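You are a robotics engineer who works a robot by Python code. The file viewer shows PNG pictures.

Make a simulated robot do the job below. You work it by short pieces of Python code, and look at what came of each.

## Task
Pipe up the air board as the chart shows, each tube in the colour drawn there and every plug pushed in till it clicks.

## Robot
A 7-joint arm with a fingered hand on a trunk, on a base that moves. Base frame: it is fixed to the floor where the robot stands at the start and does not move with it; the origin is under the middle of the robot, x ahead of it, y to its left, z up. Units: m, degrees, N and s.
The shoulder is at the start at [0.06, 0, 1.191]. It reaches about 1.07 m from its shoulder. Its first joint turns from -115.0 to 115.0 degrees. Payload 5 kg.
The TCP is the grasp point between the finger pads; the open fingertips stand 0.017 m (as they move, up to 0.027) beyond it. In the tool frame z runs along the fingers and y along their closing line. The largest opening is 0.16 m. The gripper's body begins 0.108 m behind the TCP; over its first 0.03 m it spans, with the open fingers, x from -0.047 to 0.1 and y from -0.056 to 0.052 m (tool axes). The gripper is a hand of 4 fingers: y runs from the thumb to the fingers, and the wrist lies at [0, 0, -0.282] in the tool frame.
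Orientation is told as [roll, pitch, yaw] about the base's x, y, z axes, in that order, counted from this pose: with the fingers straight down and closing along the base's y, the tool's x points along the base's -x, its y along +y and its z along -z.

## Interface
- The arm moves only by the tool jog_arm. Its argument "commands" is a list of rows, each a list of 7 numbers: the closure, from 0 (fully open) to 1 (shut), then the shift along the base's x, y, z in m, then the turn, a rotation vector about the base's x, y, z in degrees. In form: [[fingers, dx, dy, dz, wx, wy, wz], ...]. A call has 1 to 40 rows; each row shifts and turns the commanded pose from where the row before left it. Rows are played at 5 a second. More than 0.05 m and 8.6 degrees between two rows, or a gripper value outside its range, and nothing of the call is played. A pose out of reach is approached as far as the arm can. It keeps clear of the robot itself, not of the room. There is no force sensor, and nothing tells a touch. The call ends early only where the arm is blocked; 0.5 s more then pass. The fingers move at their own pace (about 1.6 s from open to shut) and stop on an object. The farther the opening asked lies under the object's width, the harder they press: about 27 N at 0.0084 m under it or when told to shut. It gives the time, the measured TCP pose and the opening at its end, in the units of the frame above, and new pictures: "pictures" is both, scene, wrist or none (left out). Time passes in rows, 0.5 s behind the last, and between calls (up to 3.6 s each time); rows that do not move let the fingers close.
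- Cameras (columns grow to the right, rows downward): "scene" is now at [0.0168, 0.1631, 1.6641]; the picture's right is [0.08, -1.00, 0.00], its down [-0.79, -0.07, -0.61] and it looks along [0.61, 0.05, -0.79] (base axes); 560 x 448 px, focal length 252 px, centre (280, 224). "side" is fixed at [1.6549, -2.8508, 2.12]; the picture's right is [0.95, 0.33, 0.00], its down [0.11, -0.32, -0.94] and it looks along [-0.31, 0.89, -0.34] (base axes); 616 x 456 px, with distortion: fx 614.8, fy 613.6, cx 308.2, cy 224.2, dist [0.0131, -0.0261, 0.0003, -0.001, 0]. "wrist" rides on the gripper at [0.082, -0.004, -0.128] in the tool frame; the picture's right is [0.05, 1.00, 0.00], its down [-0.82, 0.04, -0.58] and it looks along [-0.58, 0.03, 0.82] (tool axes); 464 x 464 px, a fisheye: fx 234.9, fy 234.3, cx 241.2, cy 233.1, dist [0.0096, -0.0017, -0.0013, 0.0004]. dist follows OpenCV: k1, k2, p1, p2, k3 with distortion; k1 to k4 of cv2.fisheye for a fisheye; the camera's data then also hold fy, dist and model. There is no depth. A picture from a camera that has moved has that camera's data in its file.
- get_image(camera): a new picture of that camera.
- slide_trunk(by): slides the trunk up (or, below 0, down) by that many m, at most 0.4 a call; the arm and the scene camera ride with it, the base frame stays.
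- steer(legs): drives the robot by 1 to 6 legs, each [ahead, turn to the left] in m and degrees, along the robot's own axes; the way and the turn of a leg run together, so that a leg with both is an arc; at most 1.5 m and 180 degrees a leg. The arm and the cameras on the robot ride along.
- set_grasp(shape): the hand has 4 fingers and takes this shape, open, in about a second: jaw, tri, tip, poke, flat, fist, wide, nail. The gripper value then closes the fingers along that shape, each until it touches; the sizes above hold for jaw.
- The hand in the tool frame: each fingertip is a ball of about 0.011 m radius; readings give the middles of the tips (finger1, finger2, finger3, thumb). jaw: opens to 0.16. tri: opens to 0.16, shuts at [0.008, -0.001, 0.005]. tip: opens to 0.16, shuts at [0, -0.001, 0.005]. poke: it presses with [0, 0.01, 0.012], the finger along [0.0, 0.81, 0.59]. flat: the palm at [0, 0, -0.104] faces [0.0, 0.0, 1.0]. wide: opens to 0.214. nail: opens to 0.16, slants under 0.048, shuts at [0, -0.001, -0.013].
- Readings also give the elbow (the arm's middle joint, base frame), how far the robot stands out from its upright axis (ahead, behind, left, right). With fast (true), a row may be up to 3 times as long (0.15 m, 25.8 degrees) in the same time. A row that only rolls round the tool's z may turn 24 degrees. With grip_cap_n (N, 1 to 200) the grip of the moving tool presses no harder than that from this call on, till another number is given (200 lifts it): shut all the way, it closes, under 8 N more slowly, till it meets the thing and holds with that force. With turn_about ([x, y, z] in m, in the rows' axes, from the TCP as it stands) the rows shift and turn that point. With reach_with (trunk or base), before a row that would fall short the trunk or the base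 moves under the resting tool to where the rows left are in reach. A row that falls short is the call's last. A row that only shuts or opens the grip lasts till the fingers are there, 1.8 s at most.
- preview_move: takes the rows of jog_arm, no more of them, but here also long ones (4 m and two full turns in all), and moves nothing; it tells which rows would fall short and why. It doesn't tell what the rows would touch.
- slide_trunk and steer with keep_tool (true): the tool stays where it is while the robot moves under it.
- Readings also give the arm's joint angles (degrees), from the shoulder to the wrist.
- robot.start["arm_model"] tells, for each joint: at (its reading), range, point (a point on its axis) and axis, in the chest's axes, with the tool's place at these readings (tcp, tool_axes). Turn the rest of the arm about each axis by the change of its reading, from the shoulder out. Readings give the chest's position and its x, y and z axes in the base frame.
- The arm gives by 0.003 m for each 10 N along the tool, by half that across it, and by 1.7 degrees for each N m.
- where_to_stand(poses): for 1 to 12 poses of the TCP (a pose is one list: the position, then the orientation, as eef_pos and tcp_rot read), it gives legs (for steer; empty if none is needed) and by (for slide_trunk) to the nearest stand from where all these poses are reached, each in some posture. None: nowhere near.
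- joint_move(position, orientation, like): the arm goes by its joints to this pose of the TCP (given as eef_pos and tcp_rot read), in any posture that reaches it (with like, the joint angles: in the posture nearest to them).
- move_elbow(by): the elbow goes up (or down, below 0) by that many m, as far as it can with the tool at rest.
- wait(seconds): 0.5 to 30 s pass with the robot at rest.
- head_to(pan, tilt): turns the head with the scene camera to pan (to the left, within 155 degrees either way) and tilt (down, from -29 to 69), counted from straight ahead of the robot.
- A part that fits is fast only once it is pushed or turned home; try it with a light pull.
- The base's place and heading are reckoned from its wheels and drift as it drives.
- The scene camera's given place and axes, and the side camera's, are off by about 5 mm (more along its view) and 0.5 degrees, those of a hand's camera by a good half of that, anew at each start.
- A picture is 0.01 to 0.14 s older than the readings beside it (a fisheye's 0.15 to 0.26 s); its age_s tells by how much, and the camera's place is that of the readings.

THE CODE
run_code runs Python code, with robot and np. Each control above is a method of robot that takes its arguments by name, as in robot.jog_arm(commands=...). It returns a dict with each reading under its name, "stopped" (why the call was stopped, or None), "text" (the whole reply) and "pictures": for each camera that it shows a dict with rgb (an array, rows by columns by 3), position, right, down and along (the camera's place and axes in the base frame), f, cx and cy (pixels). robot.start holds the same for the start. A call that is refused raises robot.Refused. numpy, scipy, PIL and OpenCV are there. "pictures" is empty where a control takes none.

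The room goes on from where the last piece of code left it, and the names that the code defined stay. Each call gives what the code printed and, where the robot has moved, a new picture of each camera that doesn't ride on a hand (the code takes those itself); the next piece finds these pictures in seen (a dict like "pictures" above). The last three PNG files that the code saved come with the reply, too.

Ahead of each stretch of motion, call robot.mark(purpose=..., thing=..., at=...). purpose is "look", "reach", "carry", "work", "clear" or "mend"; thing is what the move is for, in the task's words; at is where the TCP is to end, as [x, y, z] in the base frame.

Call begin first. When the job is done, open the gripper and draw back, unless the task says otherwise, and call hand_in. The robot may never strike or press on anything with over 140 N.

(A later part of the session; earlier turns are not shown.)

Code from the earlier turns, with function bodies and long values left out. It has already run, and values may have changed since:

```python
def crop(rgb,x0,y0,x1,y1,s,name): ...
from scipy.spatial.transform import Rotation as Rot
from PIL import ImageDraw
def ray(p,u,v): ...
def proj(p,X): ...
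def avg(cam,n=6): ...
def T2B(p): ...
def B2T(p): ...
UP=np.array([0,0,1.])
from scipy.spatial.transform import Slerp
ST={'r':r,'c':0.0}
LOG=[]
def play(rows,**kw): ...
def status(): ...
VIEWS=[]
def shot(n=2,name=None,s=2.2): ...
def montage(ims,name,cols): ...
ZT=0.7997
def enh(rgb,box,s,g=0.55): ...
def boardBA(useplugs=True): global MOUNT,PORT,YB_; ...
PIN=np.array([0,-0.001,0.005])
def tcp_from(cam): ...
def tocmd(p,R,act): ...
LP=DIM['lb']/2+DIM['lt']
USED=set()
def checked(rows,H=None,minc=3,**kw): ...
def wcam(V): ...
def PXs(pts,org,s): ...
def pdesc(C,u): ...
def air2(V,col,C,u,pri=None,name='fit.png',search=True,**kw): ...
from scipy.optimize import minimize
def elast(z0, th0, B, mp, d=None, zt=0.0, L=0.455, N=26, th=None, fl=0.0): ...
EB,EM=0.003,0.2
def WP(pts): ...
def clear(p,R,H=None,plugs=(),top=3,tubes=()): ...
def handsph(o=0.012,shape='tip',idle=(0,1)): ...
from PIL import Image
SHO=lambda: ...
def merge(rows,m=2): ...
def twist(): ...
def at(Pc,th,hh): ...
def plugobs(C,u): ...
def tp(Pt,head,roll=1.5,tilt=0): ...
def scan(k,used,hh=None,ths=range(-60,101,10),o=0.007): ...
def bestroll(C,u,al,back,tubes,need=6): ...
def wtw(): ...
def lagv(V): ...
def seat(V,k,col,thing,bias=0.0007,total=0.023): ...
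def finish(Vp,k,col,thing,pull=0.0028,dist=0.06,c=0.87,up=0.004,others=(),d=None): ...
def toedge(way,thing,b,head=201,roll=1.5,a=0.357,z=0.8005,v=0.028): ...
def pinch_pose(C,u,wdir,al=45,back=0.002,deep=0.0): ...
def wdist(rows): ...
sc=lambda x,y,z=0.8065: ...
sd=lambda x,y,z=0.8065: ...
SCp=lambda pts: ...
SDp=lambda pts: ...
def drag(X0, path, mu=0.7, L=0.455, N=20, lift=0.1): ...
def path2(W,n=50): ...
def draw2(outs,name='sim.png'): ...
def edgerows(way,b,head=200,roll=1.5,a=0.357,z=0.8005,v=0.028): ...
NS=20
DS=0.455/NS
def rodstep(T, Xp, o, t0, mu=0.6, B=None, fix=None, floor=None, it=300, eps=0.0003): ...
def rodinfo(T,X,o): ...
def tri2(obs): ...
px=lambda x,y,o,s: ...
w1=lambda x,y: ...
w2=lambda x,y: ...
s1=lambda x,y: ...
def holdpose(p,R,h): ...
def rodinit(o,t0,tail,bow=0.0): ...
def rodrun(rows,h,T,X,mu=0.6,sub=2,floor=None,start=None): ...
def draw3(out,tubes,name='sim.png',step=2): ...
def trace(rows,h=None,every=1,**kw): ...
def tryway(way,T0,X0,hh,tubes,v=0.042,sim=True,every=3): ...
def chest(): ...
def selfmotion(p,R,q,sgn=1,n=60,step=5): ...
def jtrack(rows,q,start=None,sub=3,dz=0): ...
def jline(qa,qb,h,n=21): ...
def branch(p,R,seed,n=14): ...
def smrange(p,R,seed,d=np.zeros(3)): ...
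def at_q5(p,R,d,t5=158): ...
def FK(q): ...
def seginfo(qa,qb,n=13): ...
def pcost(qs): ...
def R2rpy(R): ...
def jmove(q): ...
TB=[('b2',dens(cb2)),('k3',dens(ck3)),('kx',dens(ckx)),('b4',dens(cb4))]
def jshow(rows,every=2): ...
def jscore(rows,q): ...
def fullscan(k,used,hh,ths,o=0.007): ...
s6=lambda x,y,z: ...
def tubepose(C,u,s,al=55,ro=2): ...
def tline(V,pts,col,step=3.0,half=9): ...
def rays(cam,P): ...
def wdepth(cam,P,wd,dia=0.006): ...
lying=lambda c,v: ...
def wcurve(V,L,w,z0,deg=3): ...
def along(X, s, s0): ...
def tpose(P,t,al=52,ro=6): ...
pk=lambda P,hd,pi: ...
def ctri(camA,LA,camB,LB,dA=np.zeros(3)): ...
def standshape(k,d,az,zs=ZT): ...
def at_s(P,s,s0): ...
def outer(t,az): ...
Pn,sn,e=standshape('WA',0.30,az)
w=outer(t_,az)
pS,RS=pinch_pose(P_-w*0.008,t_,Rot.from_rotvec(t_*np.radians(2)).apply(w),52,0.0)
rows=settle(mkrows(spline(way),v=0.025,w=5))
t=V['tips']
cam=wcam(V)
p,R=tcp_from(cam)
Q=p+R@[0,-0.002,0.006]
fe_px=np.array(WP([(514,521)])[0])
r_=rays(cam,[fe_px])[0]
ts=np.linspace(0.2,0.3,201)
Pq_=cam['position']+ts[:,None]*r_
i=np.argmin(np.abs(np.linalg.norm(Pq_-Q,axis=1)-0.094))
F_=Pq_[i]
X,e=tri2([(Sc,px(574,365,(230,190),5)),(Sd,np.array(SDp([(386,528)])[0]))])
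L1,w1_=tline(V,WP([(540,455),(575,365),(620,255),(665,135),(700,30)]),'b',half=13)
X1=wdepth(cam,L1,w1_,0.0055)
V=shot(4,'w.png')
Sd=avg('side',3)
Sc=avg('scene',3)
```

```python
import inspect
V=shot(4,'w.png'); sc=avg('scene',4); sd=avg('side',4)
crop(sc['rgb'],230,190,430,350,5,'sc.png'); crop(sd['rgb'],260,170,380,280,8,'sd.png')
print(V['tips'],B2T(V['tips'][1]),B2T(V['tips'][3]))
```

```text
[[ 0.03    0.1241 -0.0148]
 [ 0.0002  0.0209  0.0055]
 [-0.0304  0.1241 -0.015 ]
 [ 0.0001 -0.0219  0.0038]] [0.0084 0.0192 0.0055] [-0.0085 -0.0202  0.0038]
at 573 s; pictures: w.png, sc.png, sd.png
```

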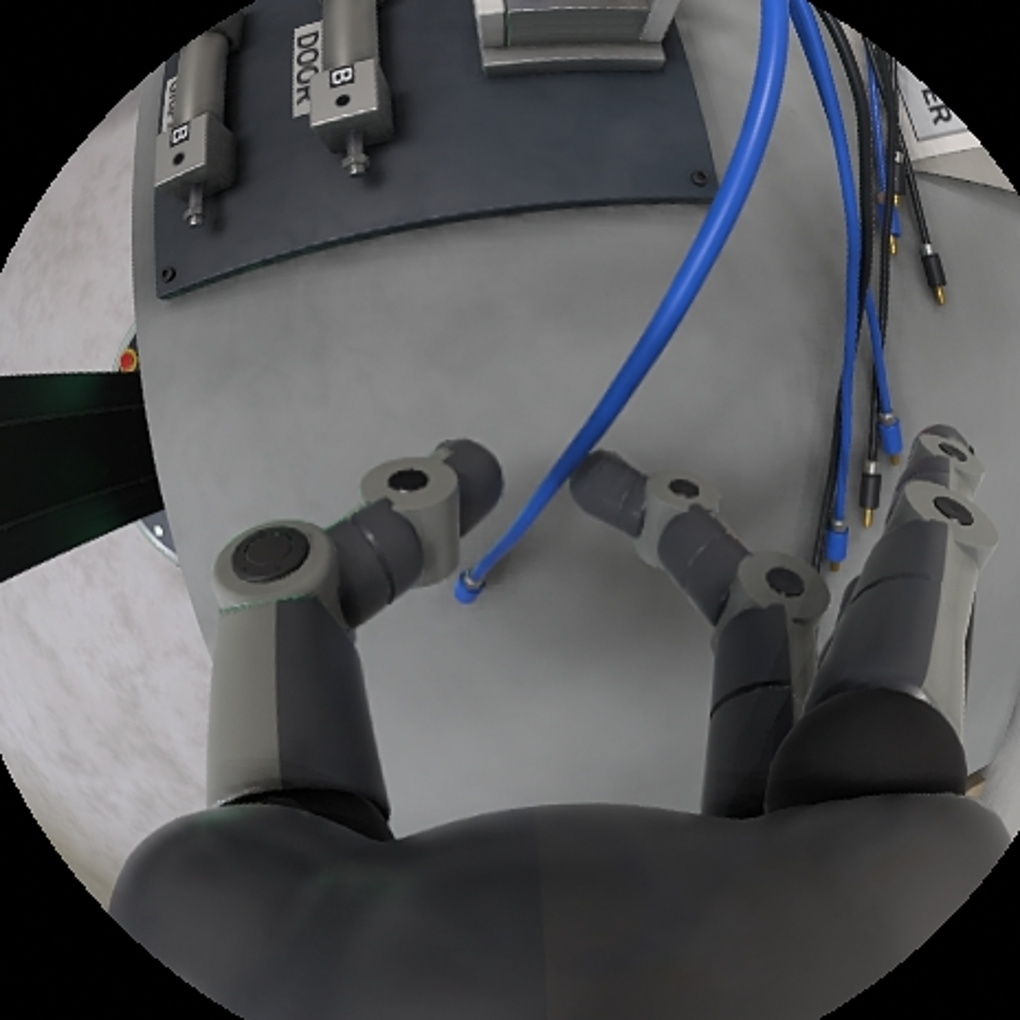

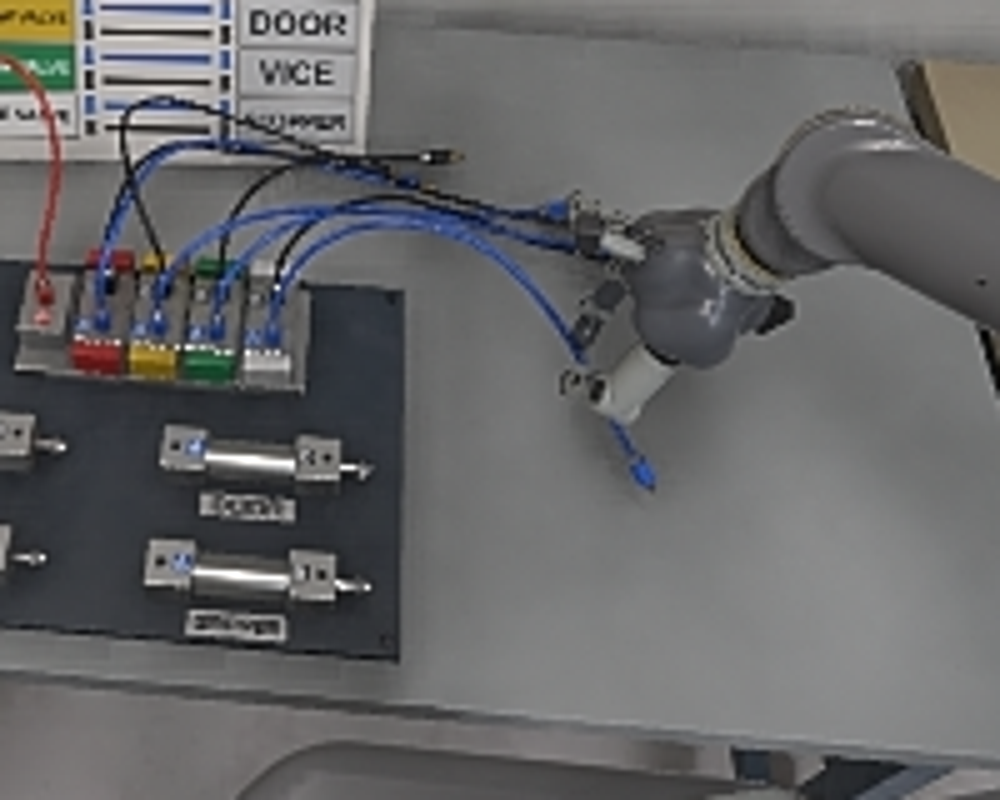

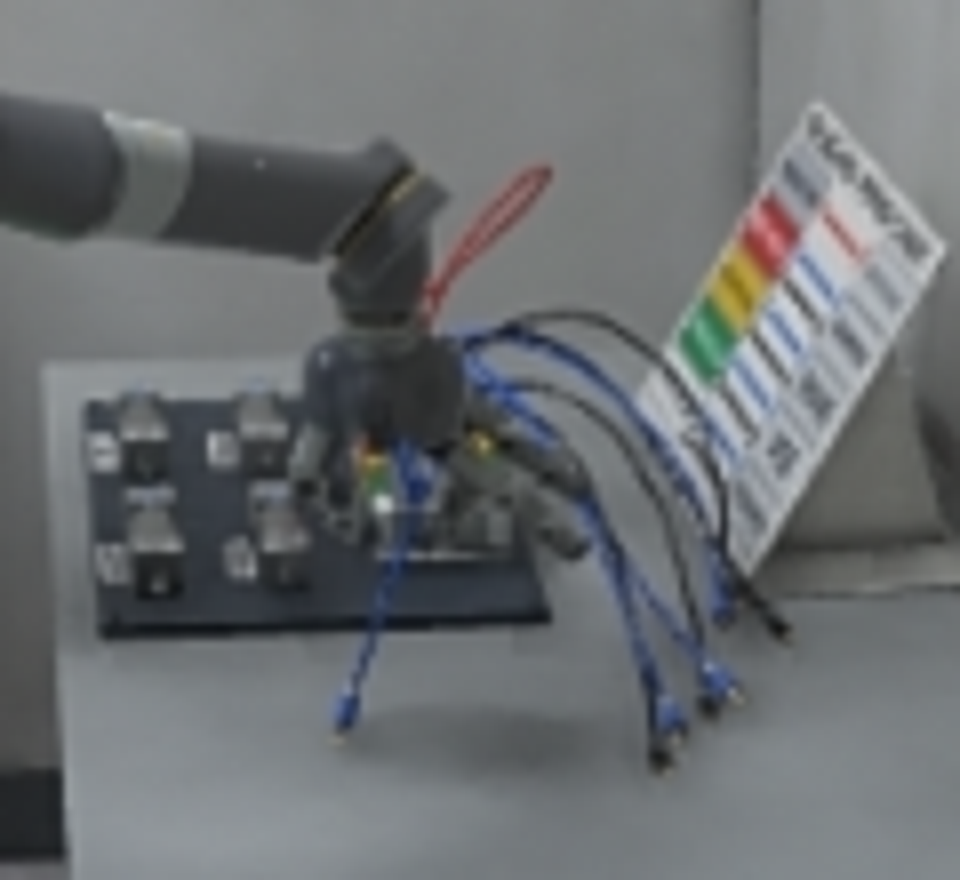

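```python
cam=wcam(V)
crop(V['rgb'],190,220,270,290,12,'a.png')
crop(sd['rgb'],285,220,330,275,18,'b.png')
X,e=tri2([(cam,WP([(465,592)])[0]),(sd,SDp([(346,713)])[0])]); print(B2T(X),e)
X2,e=tri2([(cam,WP([(465,592)])[0]),(sc,PXs([(643,472)],(230,190),5)[0])]); print(B2T(X2),e)
L,w=tline(V,WP([(478,572),(520,525),(560,473),(600,418),(650,345),(700,265),(740,180),(765,100),(776,30)]),'b')
Xw=wdepth(cam,L,w,0.0055); print(np.round(B2T(Xw)[::6],4))
Ls=np.array(SDp([(353,692),(366,655),(380,612),(393,565),(404,520),(410,480)]))
Y=ctri(cam,L[:40:3],sd,Ls); print(np.round(np.c_[B2T(Y[:,:3]),Y[:,3]],4))
```

```text
[ 0.5996 -0.1446  0.8179] [[1.5, -0.1], [-0.3, -0.0]]
[ 0.596  -0.1411  0.8106] [[-1.3, -4.7], [1.5, -0.3]]
[[ 0.6072 -0.1326  0.8226]
 [ 0.6257 -0.1058  0.8662]
 [ 0.6376 -0.0877  0.8911]
 [ 0.6465 -0.0741  0.9064]
 [ 0.6537 -0.0623  0.9253]
 [ 0.66   -0.0531  0.9363]
 [ 0.6652 -0.0446  0.9448]
 [ 0.6689 -0.0373  0.9562]
 [ 0.6727 -0.0304  0.9633]
 [ 0.6756 -0.024   0.971 ]
 [ 0.6797 -0.0172  0.9743]
 [ 0.6826 -0.0109  0.9794]
 [ 0.6859 -0.0041  0.9832]
 [ 0.6893  0.0035  0.9861]
 [ 0.6922  0.0113  0.9894]
 [ 0.6952  0.0202  0.9919]]
[[ 0.608  -0.1301  0.8297  0.0014]
 [ 0.6175 -0.1164  0.8503  0.0022]
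 [ 0.6259 -0.1045  0.8704  0.0018]
 [ 0.6325 -0.0941  0.8878  0.002 ]
 [ 0.6375 -0.0852  0.9015  0.0024]
 [ 0.6418 -0.0774  0.9143  0.0009]
 [ 0.6454 -0.0706  0.9255  0.0025]
 [ 0.6485 -0.0645  0.938   0.0019]
 [ 0.6509 -0.0591  0.9504  0.0006]
 [ 0.6536 -0.0551  0.9553  0.2859]
 [ 0.6569 -0.0518  0.9546  0.845 ]
 [ 0.6602 -0.0482  0.954   1.3881]
 [ 0.6633 -0.0445  0.9535  1.914 ]
 [ 0.6665 -0.0409  0.9532  2.47  ]]
at 573 s; pictures: a.png, b.png
```

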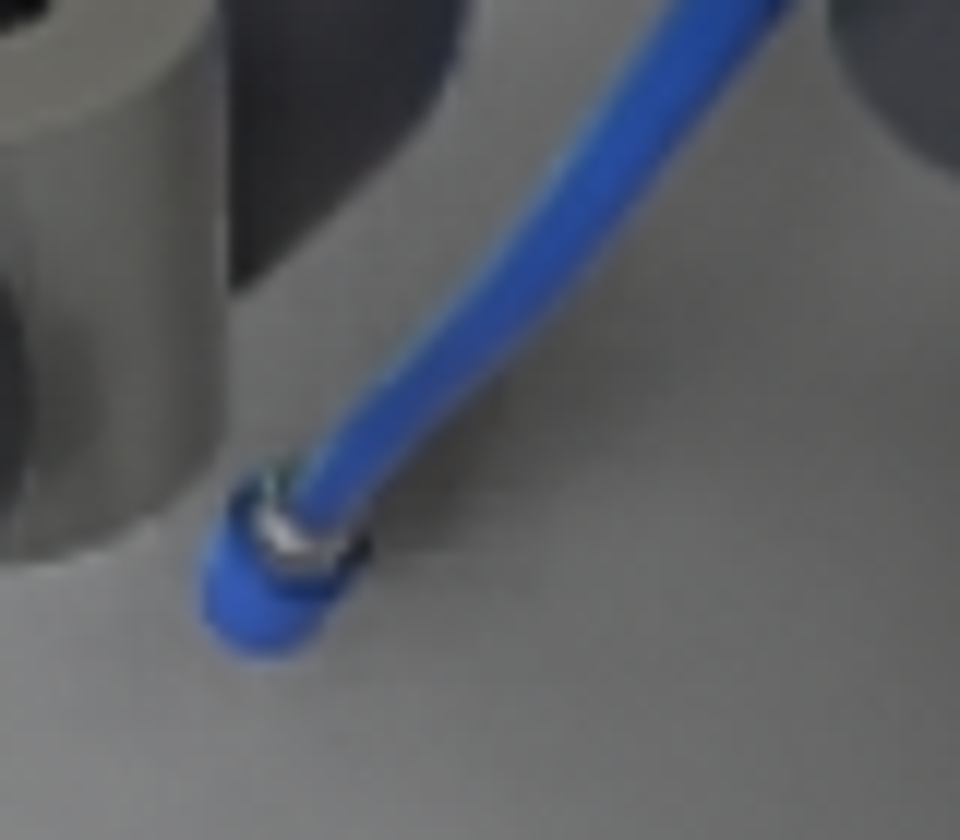

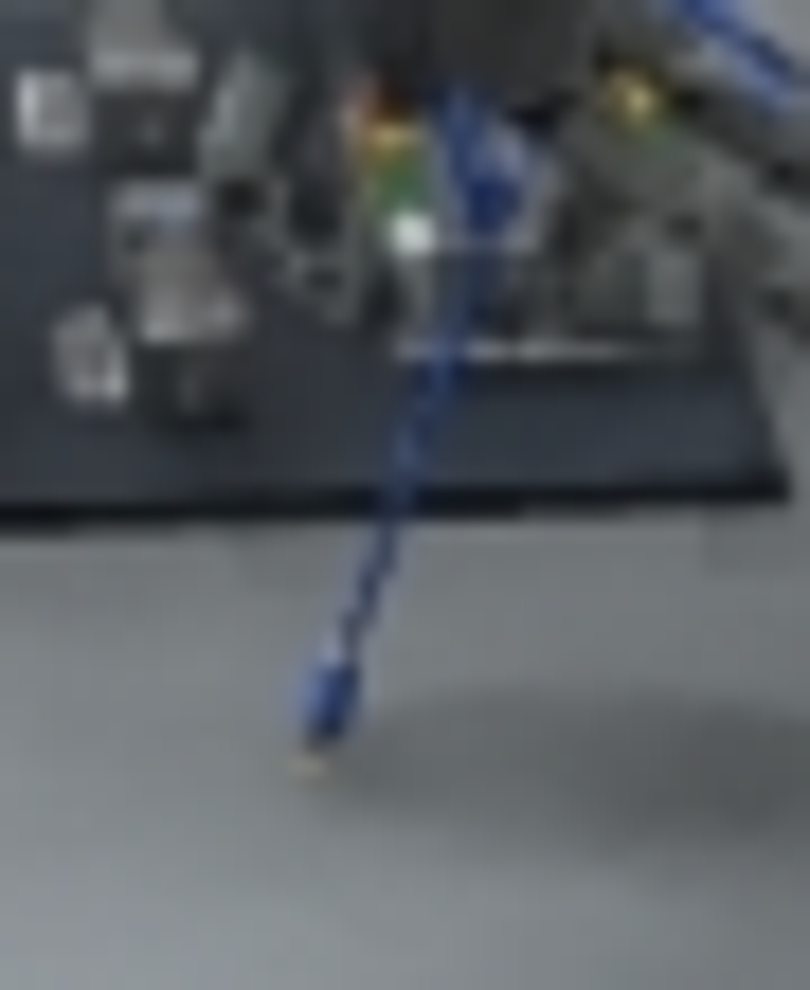

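```python
import time
print(EB,EM,NS,DS,{k:np.round(B2T(v),4) for k,v in PORT.items()})
u=T2B(np.array([-0.0095,-0.0137,-0.0206])); u/=np.linalg.norm(u)
C,u=air2(V,'b',T2B(np.array([0.601,-0.142,0.819])),u)
```

```text
0.003 0.2 20 0.02275 {'RB': array([0.7088, 0.3148, 0.8573]), 'RA': array([0.6707, 0.3145, 0.8573]), 'YB': array([0.7093, 0.2666, 0.8573]), 'YA': array([0.6712, 0.2663, 0.8573]), 'GB': array([0.7097, 0.2184, 0.8573]), 'GA': array([0.6716, 0.2181, 0.8573]), 'WB': array([0.7101, 0.1702, 0.8573]), 'WA': array([0.672 , 0.1699, 0.8573]), 'P': array([0.6913, 0.3681, 0.8571]), 'regP': array([0.6934, 0.4622, 0.8573]), 'doA': array([0.5719, 0.2406, 0.8474]), 'doB': array([0.573 , 0.1176, 0.8474]), 'grA': array([0.4765, 0.2398, 0.8474]), 'grB': array([0.4776, 0.1167, 0.8474]), 'stA': array([0.5696, 0.4917, 0.8474]), 'stB': array([0.5707, 0.3686, 0.8474]), 'viA': array([0.4743, 0.4908, 0.8474]), 'viB': array([0.4754, 0.3678, 0.8474])}
air: T [ 0.5995 -0.1443  0.8118] head 264.1 pitch 47.3 score 41 rms 0.42 n 73 [0.2 2.7 6.1 0.7 1.1]
air2: T [ 0.5999 -0.1432  0.8143] head 263.6 pitch 48.7 cost 168 n 314 dist 0.2823
at 573 s; pictures: fit.png
```

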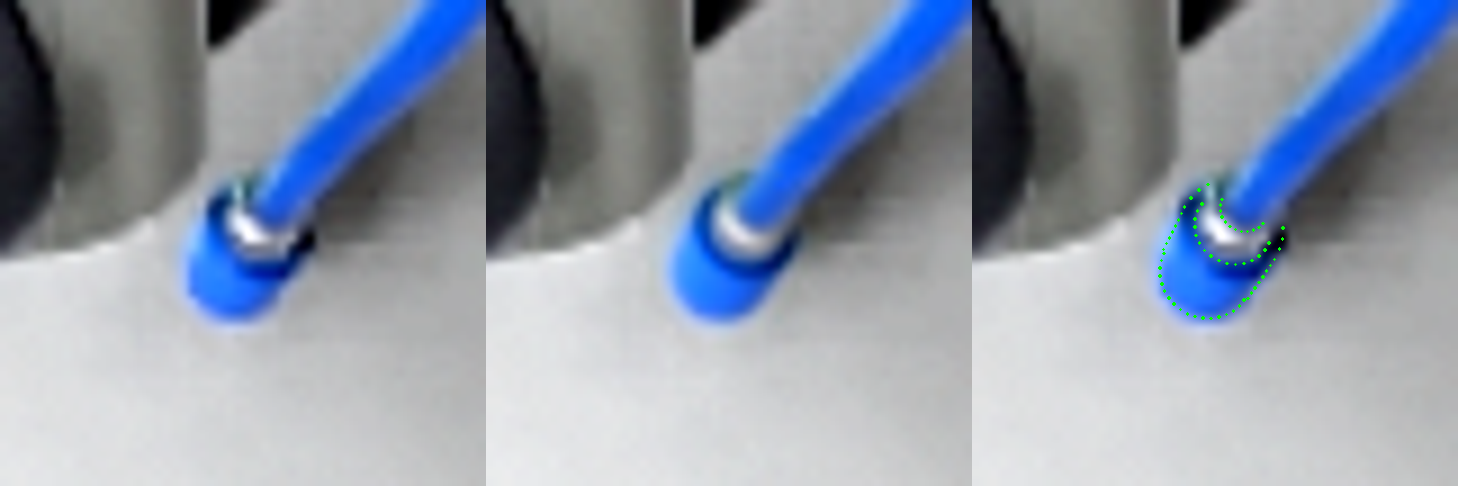

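```python
th=None
for d in np.arange(0.42,0.17,-0.02):
    e=elast(0.0866,np.pi/2,EB,EM,d=d,th=th); th=e['th']; print('span %.2f pitch %.0f H %.3f N %.3f ratio %.2f top %.3f'%(d,e['pitch'],e['H'],e['N'],e['H']/max(e['N'],1e-6),e['z'].max()))
def rodstep2(T,Xp,o,t0,balls=(),mu=0.6,B=None,it=300,eps=.0003,visc=0.0,tq=0.0,floor=None):
    B=B or EB; seg=np.r_[np.full(NS,DS),0.0185,0.0245]; wt=np.r_[np.full(NS,DS),EM,0]; rad=np.r_[np.full(NS,.003),.0068,.002]; K=3000.
    fl=(floor or (lambda X:np.full(len(X),ZT)))(Xp)+rad; srad=np.r_[np.full(NS,.00275),.0068,.003]
    def nodes(T): return o+np.cumsum(np.r_[T,T[-1:],T[-1:]]*seg[:,None],0)
    Nn=2*K*np.maximum(fl-Xp[:,2],0)
    for rep in range(3):
        def f(x):
            Y=x.reshape(-1,3); ln=np.linalg.norm(Y,axis=1)[:,None]; T=Y/ln; X=nodes(T); dT=np.diff(np.r_[[t0],T],axis=0); kw=np.r_[2,np.ones(NS-1)][:,None]*B/DS
            pen=np.maximum(fl-X[:,2],0); e=(X-Xp)[:,:2]; n=np.sqrt((e*e).sum(1)+eps**2)
            E=.5*(kw*dT*dT).sum()+(wt*X[:,2]).sum()+K*(pen*pen).sum()+mu*(Nn*n).sum()+.01*((ln-1)**2).sum()+.5*visc*((X-Xp)**2).sum()
            gX=visc*(X-Xp); gX[:,2]+=wt-2*K*pen; gX[:,:2]+=(mu*Nn/n)[:,None]*e
            A=X[:-1]; D=X[1:]-A
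            for c in balls:
                s=np.clip(((c-A)*D).sum(1)/(D*D).sum(1),0,1); v=A+s[:,None]*D-c; dd=np.linalg.norm(v,axis=1); i=np.argmin(dd-srad[1:]); pn=0.011+srad[1+i]-dd[i]
                if pn>0: E+=K*pn*pn; g_=-2*K*pn*v[i]/dd[i]; gX[i]+=g_*(1-s[i]); gX[i+1]+=g_*s[i]
            G=np.cumsum(gX[::-1],0)[::-1]*seg[:,None]; g=G[:NS].copy(); g[-1]+=G[NS]+G[NS+1]; m=kw*dT; g+=m; g[:-1]-=m[1:]
            g=(g-T*(g*T).sum(1)[:,None])/ln+.02*(ln-1)*T; return E*100,g.ravel()*100
        Y=minimize(f,T.ravel(),jac=True,method='L-BFGS-B',options=dict(maxiter=it,ftol=1e-13,gtol=1e-6,maxcor=30)).x.reshape(-1,3); T=Y/np.linalg.norm(Y,axis=1)[:,None]; X=nodes(T)
        Nn=0.3*Nn+0.7*2*K*np.maximum(fl-X[:,2],0) if rep else 2*K*np.maximum(fl-X[:,2],0)
    return T,X
def standrod(k,d,az):
    o=B2T(PORT[k]+UP*0.029); th=None
    for dd in np.linspace(0.40,d,4): e=elast(o[2]-ZT,np.pi/2,EB,EM,d=dd,th=th,N=NS); th=e['th']
    dr=np.array([np.cos(np.radians(az)),np.sin(np.radians(az)),0]); T=np.cos(th)[:,None]*dr+np.sin(th)[:,None]*UP
    X=o+np.cumsum(np.r_[T,T[-1:],T[-1:]]*np.r_[np.full(NS,DS),0.0185,0.0245][:,None],0); X[-1,2]=ZT+.002-e['N']/6000
    return o,T,X
p,R=tcp_from(wcam(V)); bl=[B2T(p+R@V['tips'][i]) for i in (1,3)]; print(bl)
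for mu in (0.2,0.35,0.5,0.8):
    o,T,X=standrod('WA',0.29,-98)
    for i in range(40): T,X=rodstep2(T,X,o,UP,bl,mu=mu,visc=1.0,it=120)
    print(mu,rodinfo(T,X,o))
```

```text
span 0.42 pitch 12 H 0.107 N 0.305 ratio 0.35 top 0.157
span 0.40 pitch 23 H 0.188 N 0.349 ratio 0.54 top 0.173
span 0.38 pitch 36 H 0.195 N 0.368 ratio 0.53 top 0.186
span 0.36 pitch 46 H 0.192 N 0.381 ratio 0.50 top 0.196
span 0.34 pitch 56 H 0.187 N 0.393 ratio 0.48 top 0.204
span 0.32 pitch 64 H 0.180 N 0.404 ratio 0.45 top 0.210
span 0.30 pitch 72 H 0.173 N 0.416 ratio 0.42 top 0.216
span 0.28 pitch 80 H 0.165 N 0.428 ratio 0.39 top 0.220
span 0.26 pitch 88 H 0.156 N 0.441 ratio 0.35 top 0.223
span 0.24 pitch 96 H 0.144 N 0.454 ratio 0.32 top 0.225
span 0.22 pitch 104 H 0.131 N 0.468 ratio 0.28 top 0.226
span 0.20 pitch 113 H 0.114 N 0.483 ratio 0.24 top 0.225
span 0.18 pitch 122 H 0.094 N 0.497 ratio 0.19 top 0.223
[array([ 0.6619, -0.0748,  0.9218]), array([ 0.6196, -0.0683,  0.9227])]
0.2 tip [ 0.612 -0.255  0.802] span 0.430 pitch 11 head 285 top [0.661 0.091 0.949]
0.35 tip [ 0.613 -0.251  0.802] span 0.425 pitch 11 head 285 top [0.661 0.093 0.953]
0.5 tip [ 0.629 -0.134  0.802] span 0.307 pitch 69 head 285 top [0.657 0.065 1.013]
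0.8 tip [ 0.631 -0.124  0.802] span 0.297 pitch 73 head 285 top [0.654 0.044 1.016]
at 573 s; pictures: none, as the robot has not moved
```

```python
C0=T2B(np.array([0.6004,-0.1412,0.8199])); 
d_=ray(cam,*proj(cam,C)); Cc=cam['position']+d_*((ZT+0.0015+0.0243*np.sin(np.radians(49))-cam['position'][2])/d_[2]); print(pdesc(Cc,u)); pin=B2T(Cc+u*LP); print(pin)
dv=pin-B2T(PORT['WA']); o,T,X=standrod('WA',np.linalg.norm(dv[:2]),np.degrees(np.arctan2(dv[1],dv[0])))
# lean it to the back
ax=(X[-1]-o); ax/=np.linalg.norm(ax); Rl=Rot.from_rotvec(-ax*np.radians(10)); T=Rl.apply(T); X=o+Rl.apply(X-o); print(rodinfo(T,X,o))
for i in range(25): T,X=rodstep2(T,X,o,UP,bl,mu=1.5,visc=0.5,it=150)
print(rodinfo(T,X,o)); print(np.round(X[8:],4))
I=Image.fromarray(V['rgb']).resize((1020,1020),Image.BICUBIC); dr=ImageDraw.Draw(I)
for q in proj(cam,T2B(X)): x,y=(q+.5)*2.2-.5; dr.ellipse([x-3,y-3,x+3,y+3],fill=(255,0,0))
I.save('a.png')
I=Image.fromarray(sc['rgb'][190:350,230:430]).resize((1000,800),Image.BICUBIC); dr=ImageDraw.Draw(I)
for q in proj(sc,T2B(X+[-0.0,0,0])): x,y=(q-[230,190]+.5)*5-.5; dr.ellipse([x-3,y-3,x+3,y+3],fill=(255,0,0))
I.save('b.png')
```

```text
T [ 0.6007 -0.1412  0.8195] head 263.6 pitch 48.7
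[ 0.5928 -0.1552  0.8012]
tip [ 0.593 -0.155  0.802] span 0.335 pitch 57 head 267 top [0.67  0.056 1.003]
tip [ 0.592 -0.158  0.802] span 0.337 pitch 52 head 252 top [0.675 0.054 0.999]
[[ 0.6736  0.0311  0.9964]
 [ 0.6713  0.0093  0.9903]
 [ 0.6682 -0.0113  0.9811]
 [ 0.6643 -0.0305  0.9695]
 [ 0.6597 -0.0481  0.9559]
 [ 0.6543 -0.0642  0.9408]
 [ 0.6484 -0.0789  0.9245]
 [ 0.6418 -0.0923  0.9073]
 [ 0.6346 -0.1046  0.8896]
 [ 0.6267 -0.1161  0.8716]
 [ 0.6182 -0.127   0.8535]
 [ 0.609  -0.1376  0.8356]
 [ 0.6016 -0.1462  0.821 ]
 [ 0.5918 -0.1576  0.8016]]
at 573 s; pictures: a.png, b.png
```

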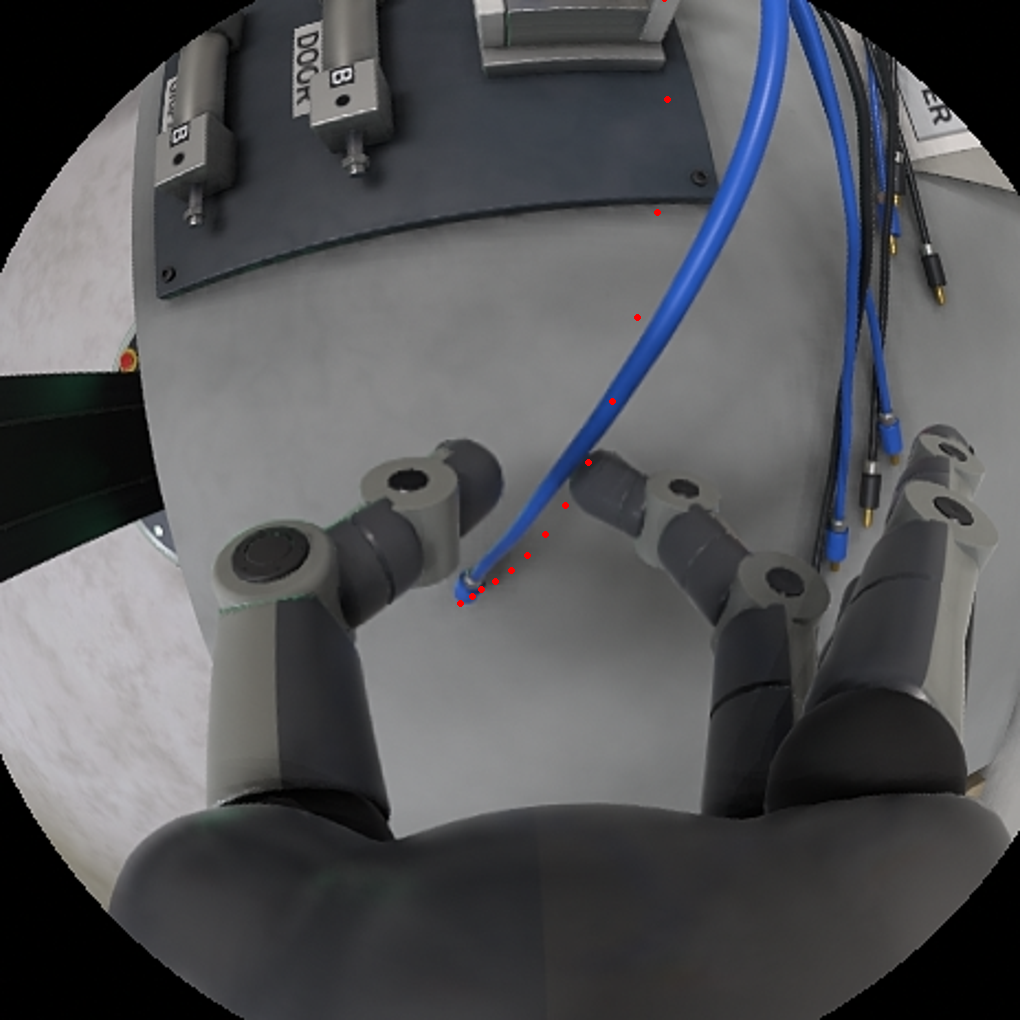

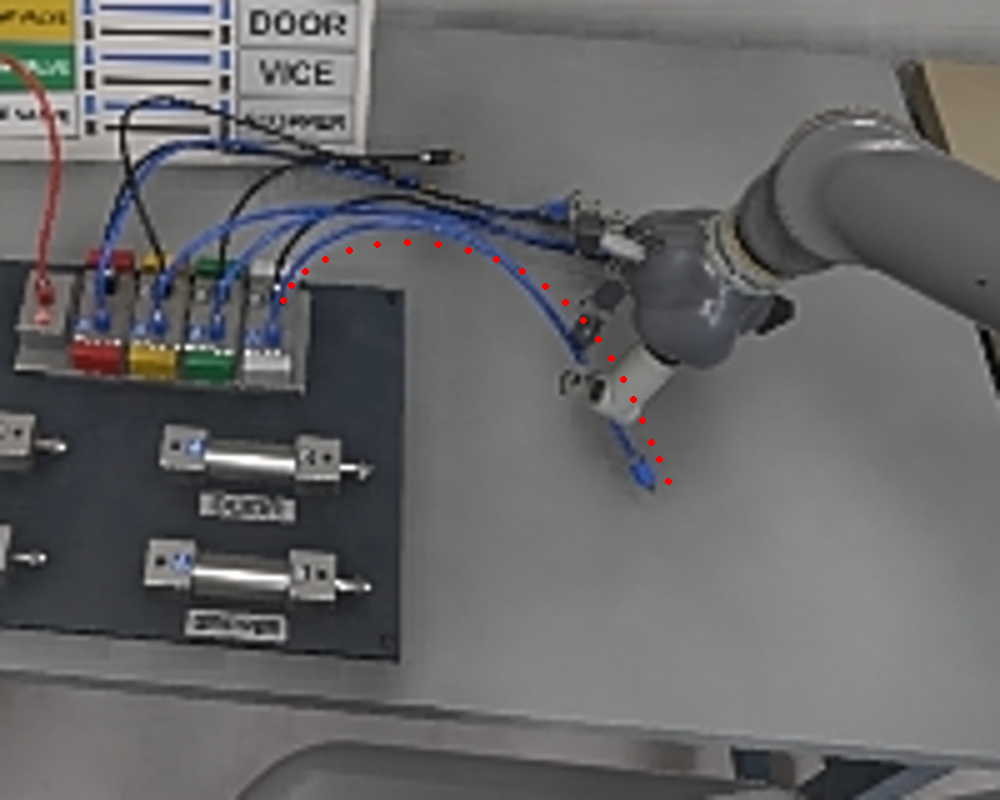

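```python
for W in VIEWS[-4:]: print(B2T(W['eef'][0]),W['open'],W.get('age_s'))
montage([W['rgb'][150:330,150:330] for W in VIEWS[-3:]],'a.png',3) if False else None
ims=[np.array(Image.fromarray(W['rgb'][140:320,160:320]).resize((480,540),Image.BICUBIC)) for W in VIEWS[-3:]]; Image.fromarray(np.hstack(ims)).save('a.png')
print([ (l[0],np.round(B2T(l[1]),4)) for l in LOG[-5:]])
```

```text
[ 0.7605 -0.114   0.8285] 0.0005 0.183
[ 0.6394 -0.0747  0.9301] 0.0005 0.187
[ 0.641  -0.0725  0.9262] 0.0207 0.191
[ 0.641  -0.0725  0.9262] 0.0207 0.208
[(554.0, array([ 0.7049, -0.1616,  0.873 ])), (555.7, array([ 0.7595, -0.1155,  0.8421])), (557.7, array([ 0.7614, -0.1142,  0.8284])), (560.4, array([ 0.6384, -0.0757,  0.9278])), (561.5, array([ 0.6389, -0.0722,  0.9258]))]
at 573 s; pictures: a.png
```

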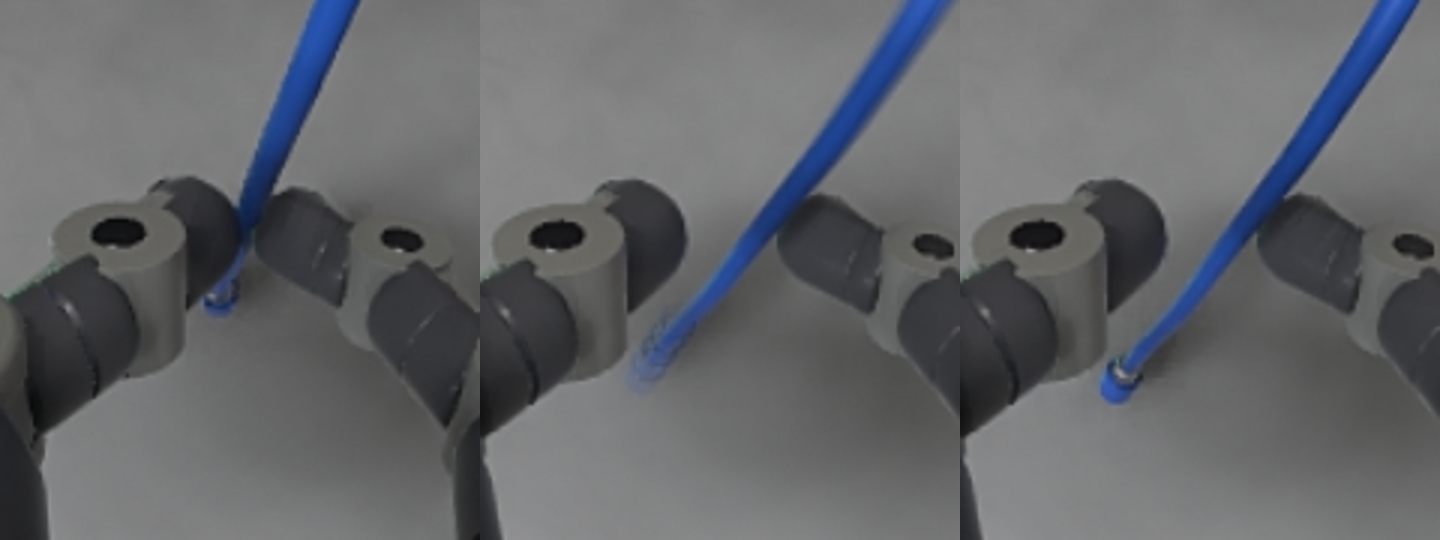

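```python
TL=T2B(np.r_[[B2T(Cc),B2T(Cc-u*0.0185)],B2T(Y[1:9,:3])])
def sline(P): return np.r_[0,np.cumsum(np.linalg.norm(np.diff(P,axis=0),axis=1))]
sl=sline(TL); print(np.round(sl,4))
act=tcp_from(wcam(V)); Q0=act[0]+act[1]@PIN
f2=act[0]+act[1]@V['tips'][1]
ss=np.linspace(0,sl[-1],200); PP=np.stack([np.interp(ss,sl,TL[:,j]) for j in range(3)],1); i=np.linalg.norm(PP-f2,axis=1).argmin(); print('f2 dist',np.linalg.norm(PP[i]-f2),'s',ss[i],'in tool',(PP[i]-Q0)@act[1])
i0=np.linalg.norm(PP-Q0,axis=1).argmin(); print(ss[i0],(PP[i0]-Q0)@act[1], 'tangent in tool',(PP[i0-10]-PP[i0+10])@act[1]/np.linalg.norm(PP[i0-10]-PP[i0+10]))
for ro in (-6,0,6,10):
  for al in (48,52):
    wd=Rot.from_rotvec(u*np.radians(ro)).apply(UP); p1,R1=pinch_pose(Cc,u,wd,al,0.006)
    print(ro,al,np.round(np.degrees(Rot.from_matrix(R1@act[1].T).magnitude()),1),np.round(B2T(R1[:,1]),2),clear(p1,R1,handsph(0.02),plugs=USED,tubes=TB))
```

```text
[0.     0.0185 0.0431 0.0679 0.0892 0.1062 0.1219 0.1355 0.1497 0.1635]
f2 dist 0.017399884713741622 s 0.13473023810919407 in tool [ 0.0024  0.0049 -0.0022]
0.1306226088985479 [-0.0009  0.0041  0.0001] tangent in tool [-0.7937 -0.1822  0.5804]
-6 48 21.4 [ 0.9  -0.42 -0.07] [(2.6, 'table', 'f30'), (45.3, 'kx', 'f1n'), (72.7, 'b4', 'f10')]
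-6 52 19.0 [ 0.9  -0.42 -0.07] [(0.5, 'table', 'f30'), (47.0, 'kx', 'f1n'), (74.4, 'b4', 'f10')]
0 48 24.8 [ 0.87 -0.49 -0.  ] [(7.9, 'table', 'thn'), (54.4, 'kx', 'f10'), (82.4, 'b4', 'f10')]
0 52 22.6 [ 0.87 -0.49  0.  ] [(7.3, 'table', 'f30'), (56.2, 'kx', 'f10'), (84.3, 'b4', 'f10')]
6 48 29.0 [ 0.83 -0.56  0.07] [(6.1, 'table', 'thn'), (64.8, 'kx', 'f10'), (93.2, 'b4', 'f10')]
6 52 27.0 [ 0.83 -0.56  0.07] [(5.9, 'table', 'thn'), (66.9, 'kx', 'f10'), (95.3, 'b4', 'f10')]
10 48 32.1 [ 0.79 -0.6   0.11] [(5.0, 'table', 'thn'), (72.4, 'kx', 'f10'), (100.9, 'b4', 'f10')]
10 52 30.3 [ 0.79 -0.6   0.11] [(4.8, 'table', 'thn'), (74.6, 'kx', 'f10'), (103.1, 'b4', 'f10')]
at 573 s; pictures: none, as the robot has not moved
```

```python
box=(190,170,310,290); s_=8
I=Image.fromarray(V['rgb'][box[1]:box[3],box[0]:box[2]]).resize((960,960),Image.BICUBIC); dr=ImageDraw.Draw(I)
def dot(q,c,r=2): x,y=(np.array(q)-box[:2]+.5)*s_-.5; dr.ellipse([x-r,y-r,x+r,y+r],fill=c)
for i in (1,3):
    c_=act[0]+act[1]@V['tips'][i]; v=c_-cam['position']; v/=np.linalg.norm(v); e1=np.cross(v,UP); e1/=np.linalg.norm(e1); e2=np.cross(v,e1)
    for a in np.linspace(0,2*np.pi,40): dot(proj(cam,c_+0.011*(np.cos(a)*e1+np.sin(a)*e2)),(0,255,0))
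for q in proj(cam,TL): dot(q,(255,0,0),3)
dot(proj(cam,Q0),(255,255,0),4); I.save('a.png')
```

```text
at 573 s; pictures: a.png
```

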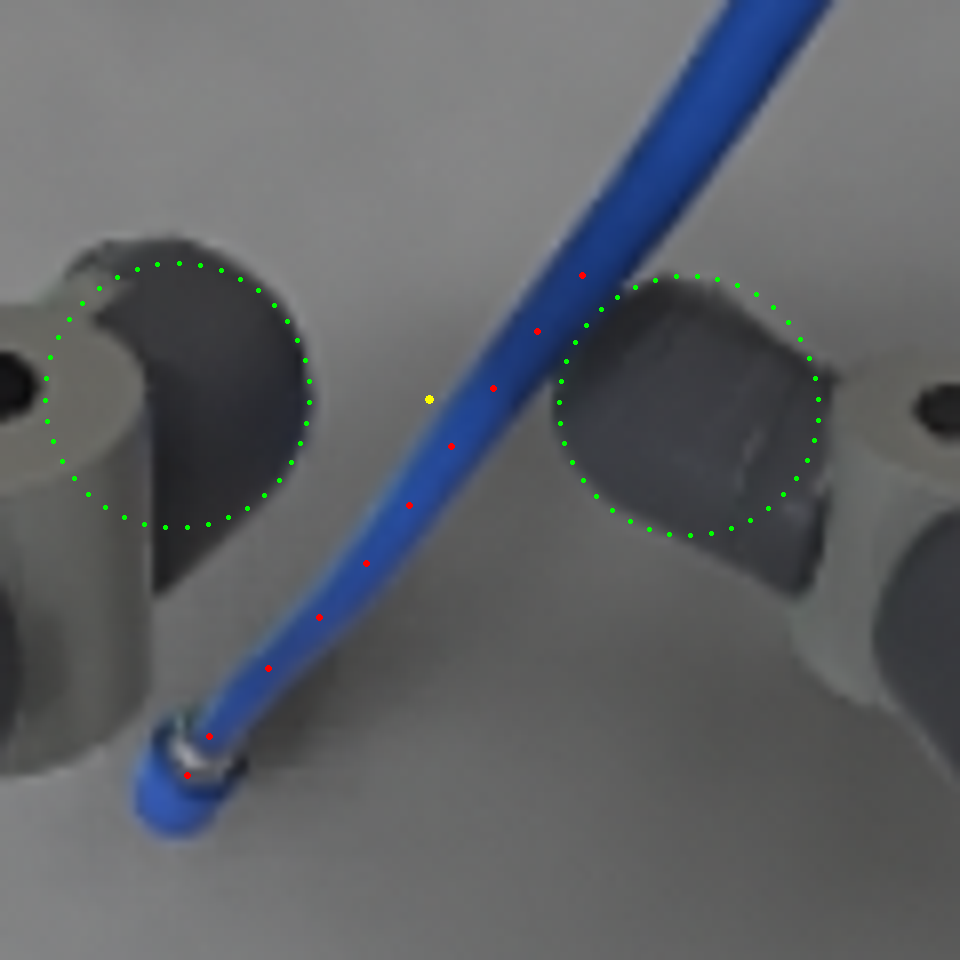

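```python
Lw=B2T(Xw); 
# tube line: plug fit at the bottom, contact with finger 2 at the top
rr=rays(cam,L); dA=np.linalg.norm(Y[:9,:3]-cam['position'],axis=1); rA=rays(cam,L[:40:3])[:9]
TL=np.r_[[Cc,Cc-u*0.0185],(cam['position']+rA*(dA+np.linspace(-0.002,0.016,9))[:,None])[1:]]; sl=sline(TL)
def tl(s): return np.array([np.interp(s,sl,TL[:,j]) for j in range(3)])
PP=np.array([tl(x) for x in np.linspace(0,sl[-1],200)]); i=np.linalg.norm(PP-f2,axis=1).argmin(); print('f2 dist',np.linalg.norm(PP[i]-f2),sl[-1]*i/199,(PP[i]-Q0)@act[1])
wd=Rot.from_rotvec(u*np.radians(1)).apply(UP); p1,R1=pinch_pose(Cc,u,wd,51,0.005); w_=wd-(wd@u)*u; w_/=np.linalg.norm(w_)
slr=Slerp([0,1],Rot.from_matrix([act[1],R1])); way=[]
for s,f,oy,ow in ((0.095,.3,.0065,0),(0.050,.66,.006,0),(0.012,.95,.003,.001),(0.005,1,.0015,.0015)):
    R_=slr(f).as_matrix(); Q=tl(s)-R_[:,1]*oy+w_*ow; way.append(tocmd(Q-R_@PIN,R_,act))
rows=[]; pp_,Rp=ST['cmd']
for p_,R_ in way: rows.append([0.88]+list(map(float,p_-pp_))+list(map(float,np.degrees(Rot.from_matrix(R_@Rp.T).as_rotvec())))); pp_,Rp=p_,R_
rows.append([1,0,0,0,0,0,0]); print(np.round(rows,4),[(round(np.linalg.norm(r[1:4]),4),round(np.linalg.norm(r[4:]),1)) for r in rows]); print(checked(rows,plugs=USED,tubes=TB))
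```

```text
f2 dist 0.014793602741678711 0.13573899436664738 [0.005  0.0079 0.0014]
[[ 0.88   -0.0036 -0.0191 -0.031  -3.6171 -0.1137 -6.1404]
 [ 0.88   -0.0051 -0.0265 -0.035  -4.3405 -0.1364 -7.3685]
 [ 0.88   -0.0032 -0.026  -0.0264 -3.4965 -0.1099 -5.9357]
 [ 0.88    0.0009 -0.0051 -0.0049 -0.6028 -0.0189 -1.0234]
 [ 1.      0.      0.      0.      0.      0.      0.    ]] [(np.float64(0.0366), np.float64(7.1)), (np.float64(0.0442), np.float64(8.6)), (np.float64(0.0372), np.float64(6.9)), (np.float64(0.0071), np.float64(1.2)), (np.float64(0.0), np.float64(0.0))]
rows 5 clear ((6.9, 'table', 'thn'), 3) every row is in reach
True
at 577 s; pictures: scene, side
```

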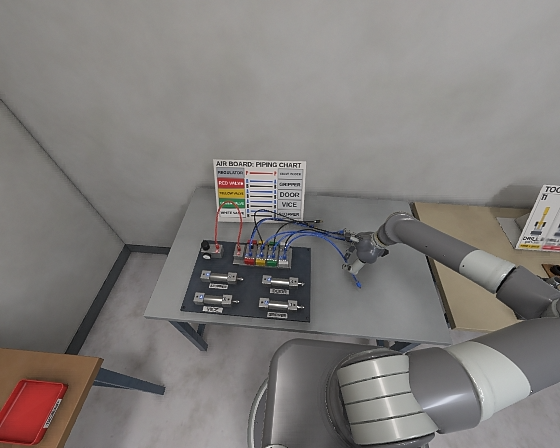

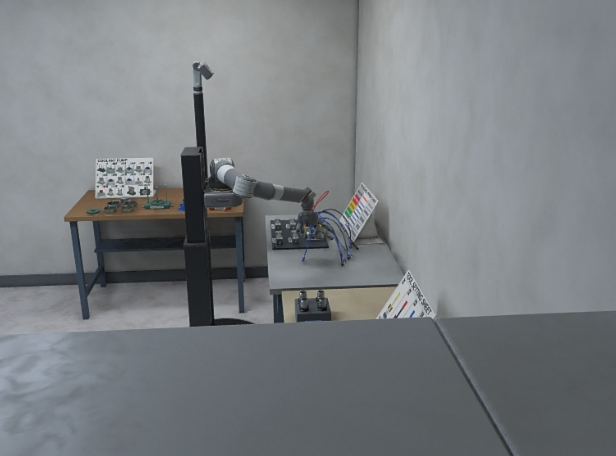

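```python
V2=avg('wrist',1); dif=np.abs(V2['rgb'][250:280,200:225].astype(int)-V['rgb'][250:280,200:225]).mean(); print('diff',dif)
for j in (4,5,6):
    t_=rows[1][j]*0.06; rows[1][j]-=t_; rows[2][j]+=t_
if dif<6:
    robot.mark(purpose='reach',thing='blue tube plug (WHITE VALVE A to STOPPER A)',at=[float(x) for x in p1])
    play(rows,grip_cap_n=10); status(); t=np.array(ST['r']['fingertips']); print('pad distance %.1f'%(np.linalg.norm(t[1]-t[3])*1e3)); V=shot(3,'w.png')
```

```text
diff 2.7195555555555555
t 583.8 tcp [0.6061 0.1074 0.8283] T [ 0.5999 -0.138   0.8283] rot [0.8, 10.0, -96.9] open 0.0003 | meas-cmd mm [ 0.8  0.9 -0.2] deg [ 0.05 -0.06  0.05] q [76.5, 87.1, 59.0, 117.4, 96.4, -60.4, -92.0]
pad distance 19.6
at 584 s; pictures: scene, side, w.png
```

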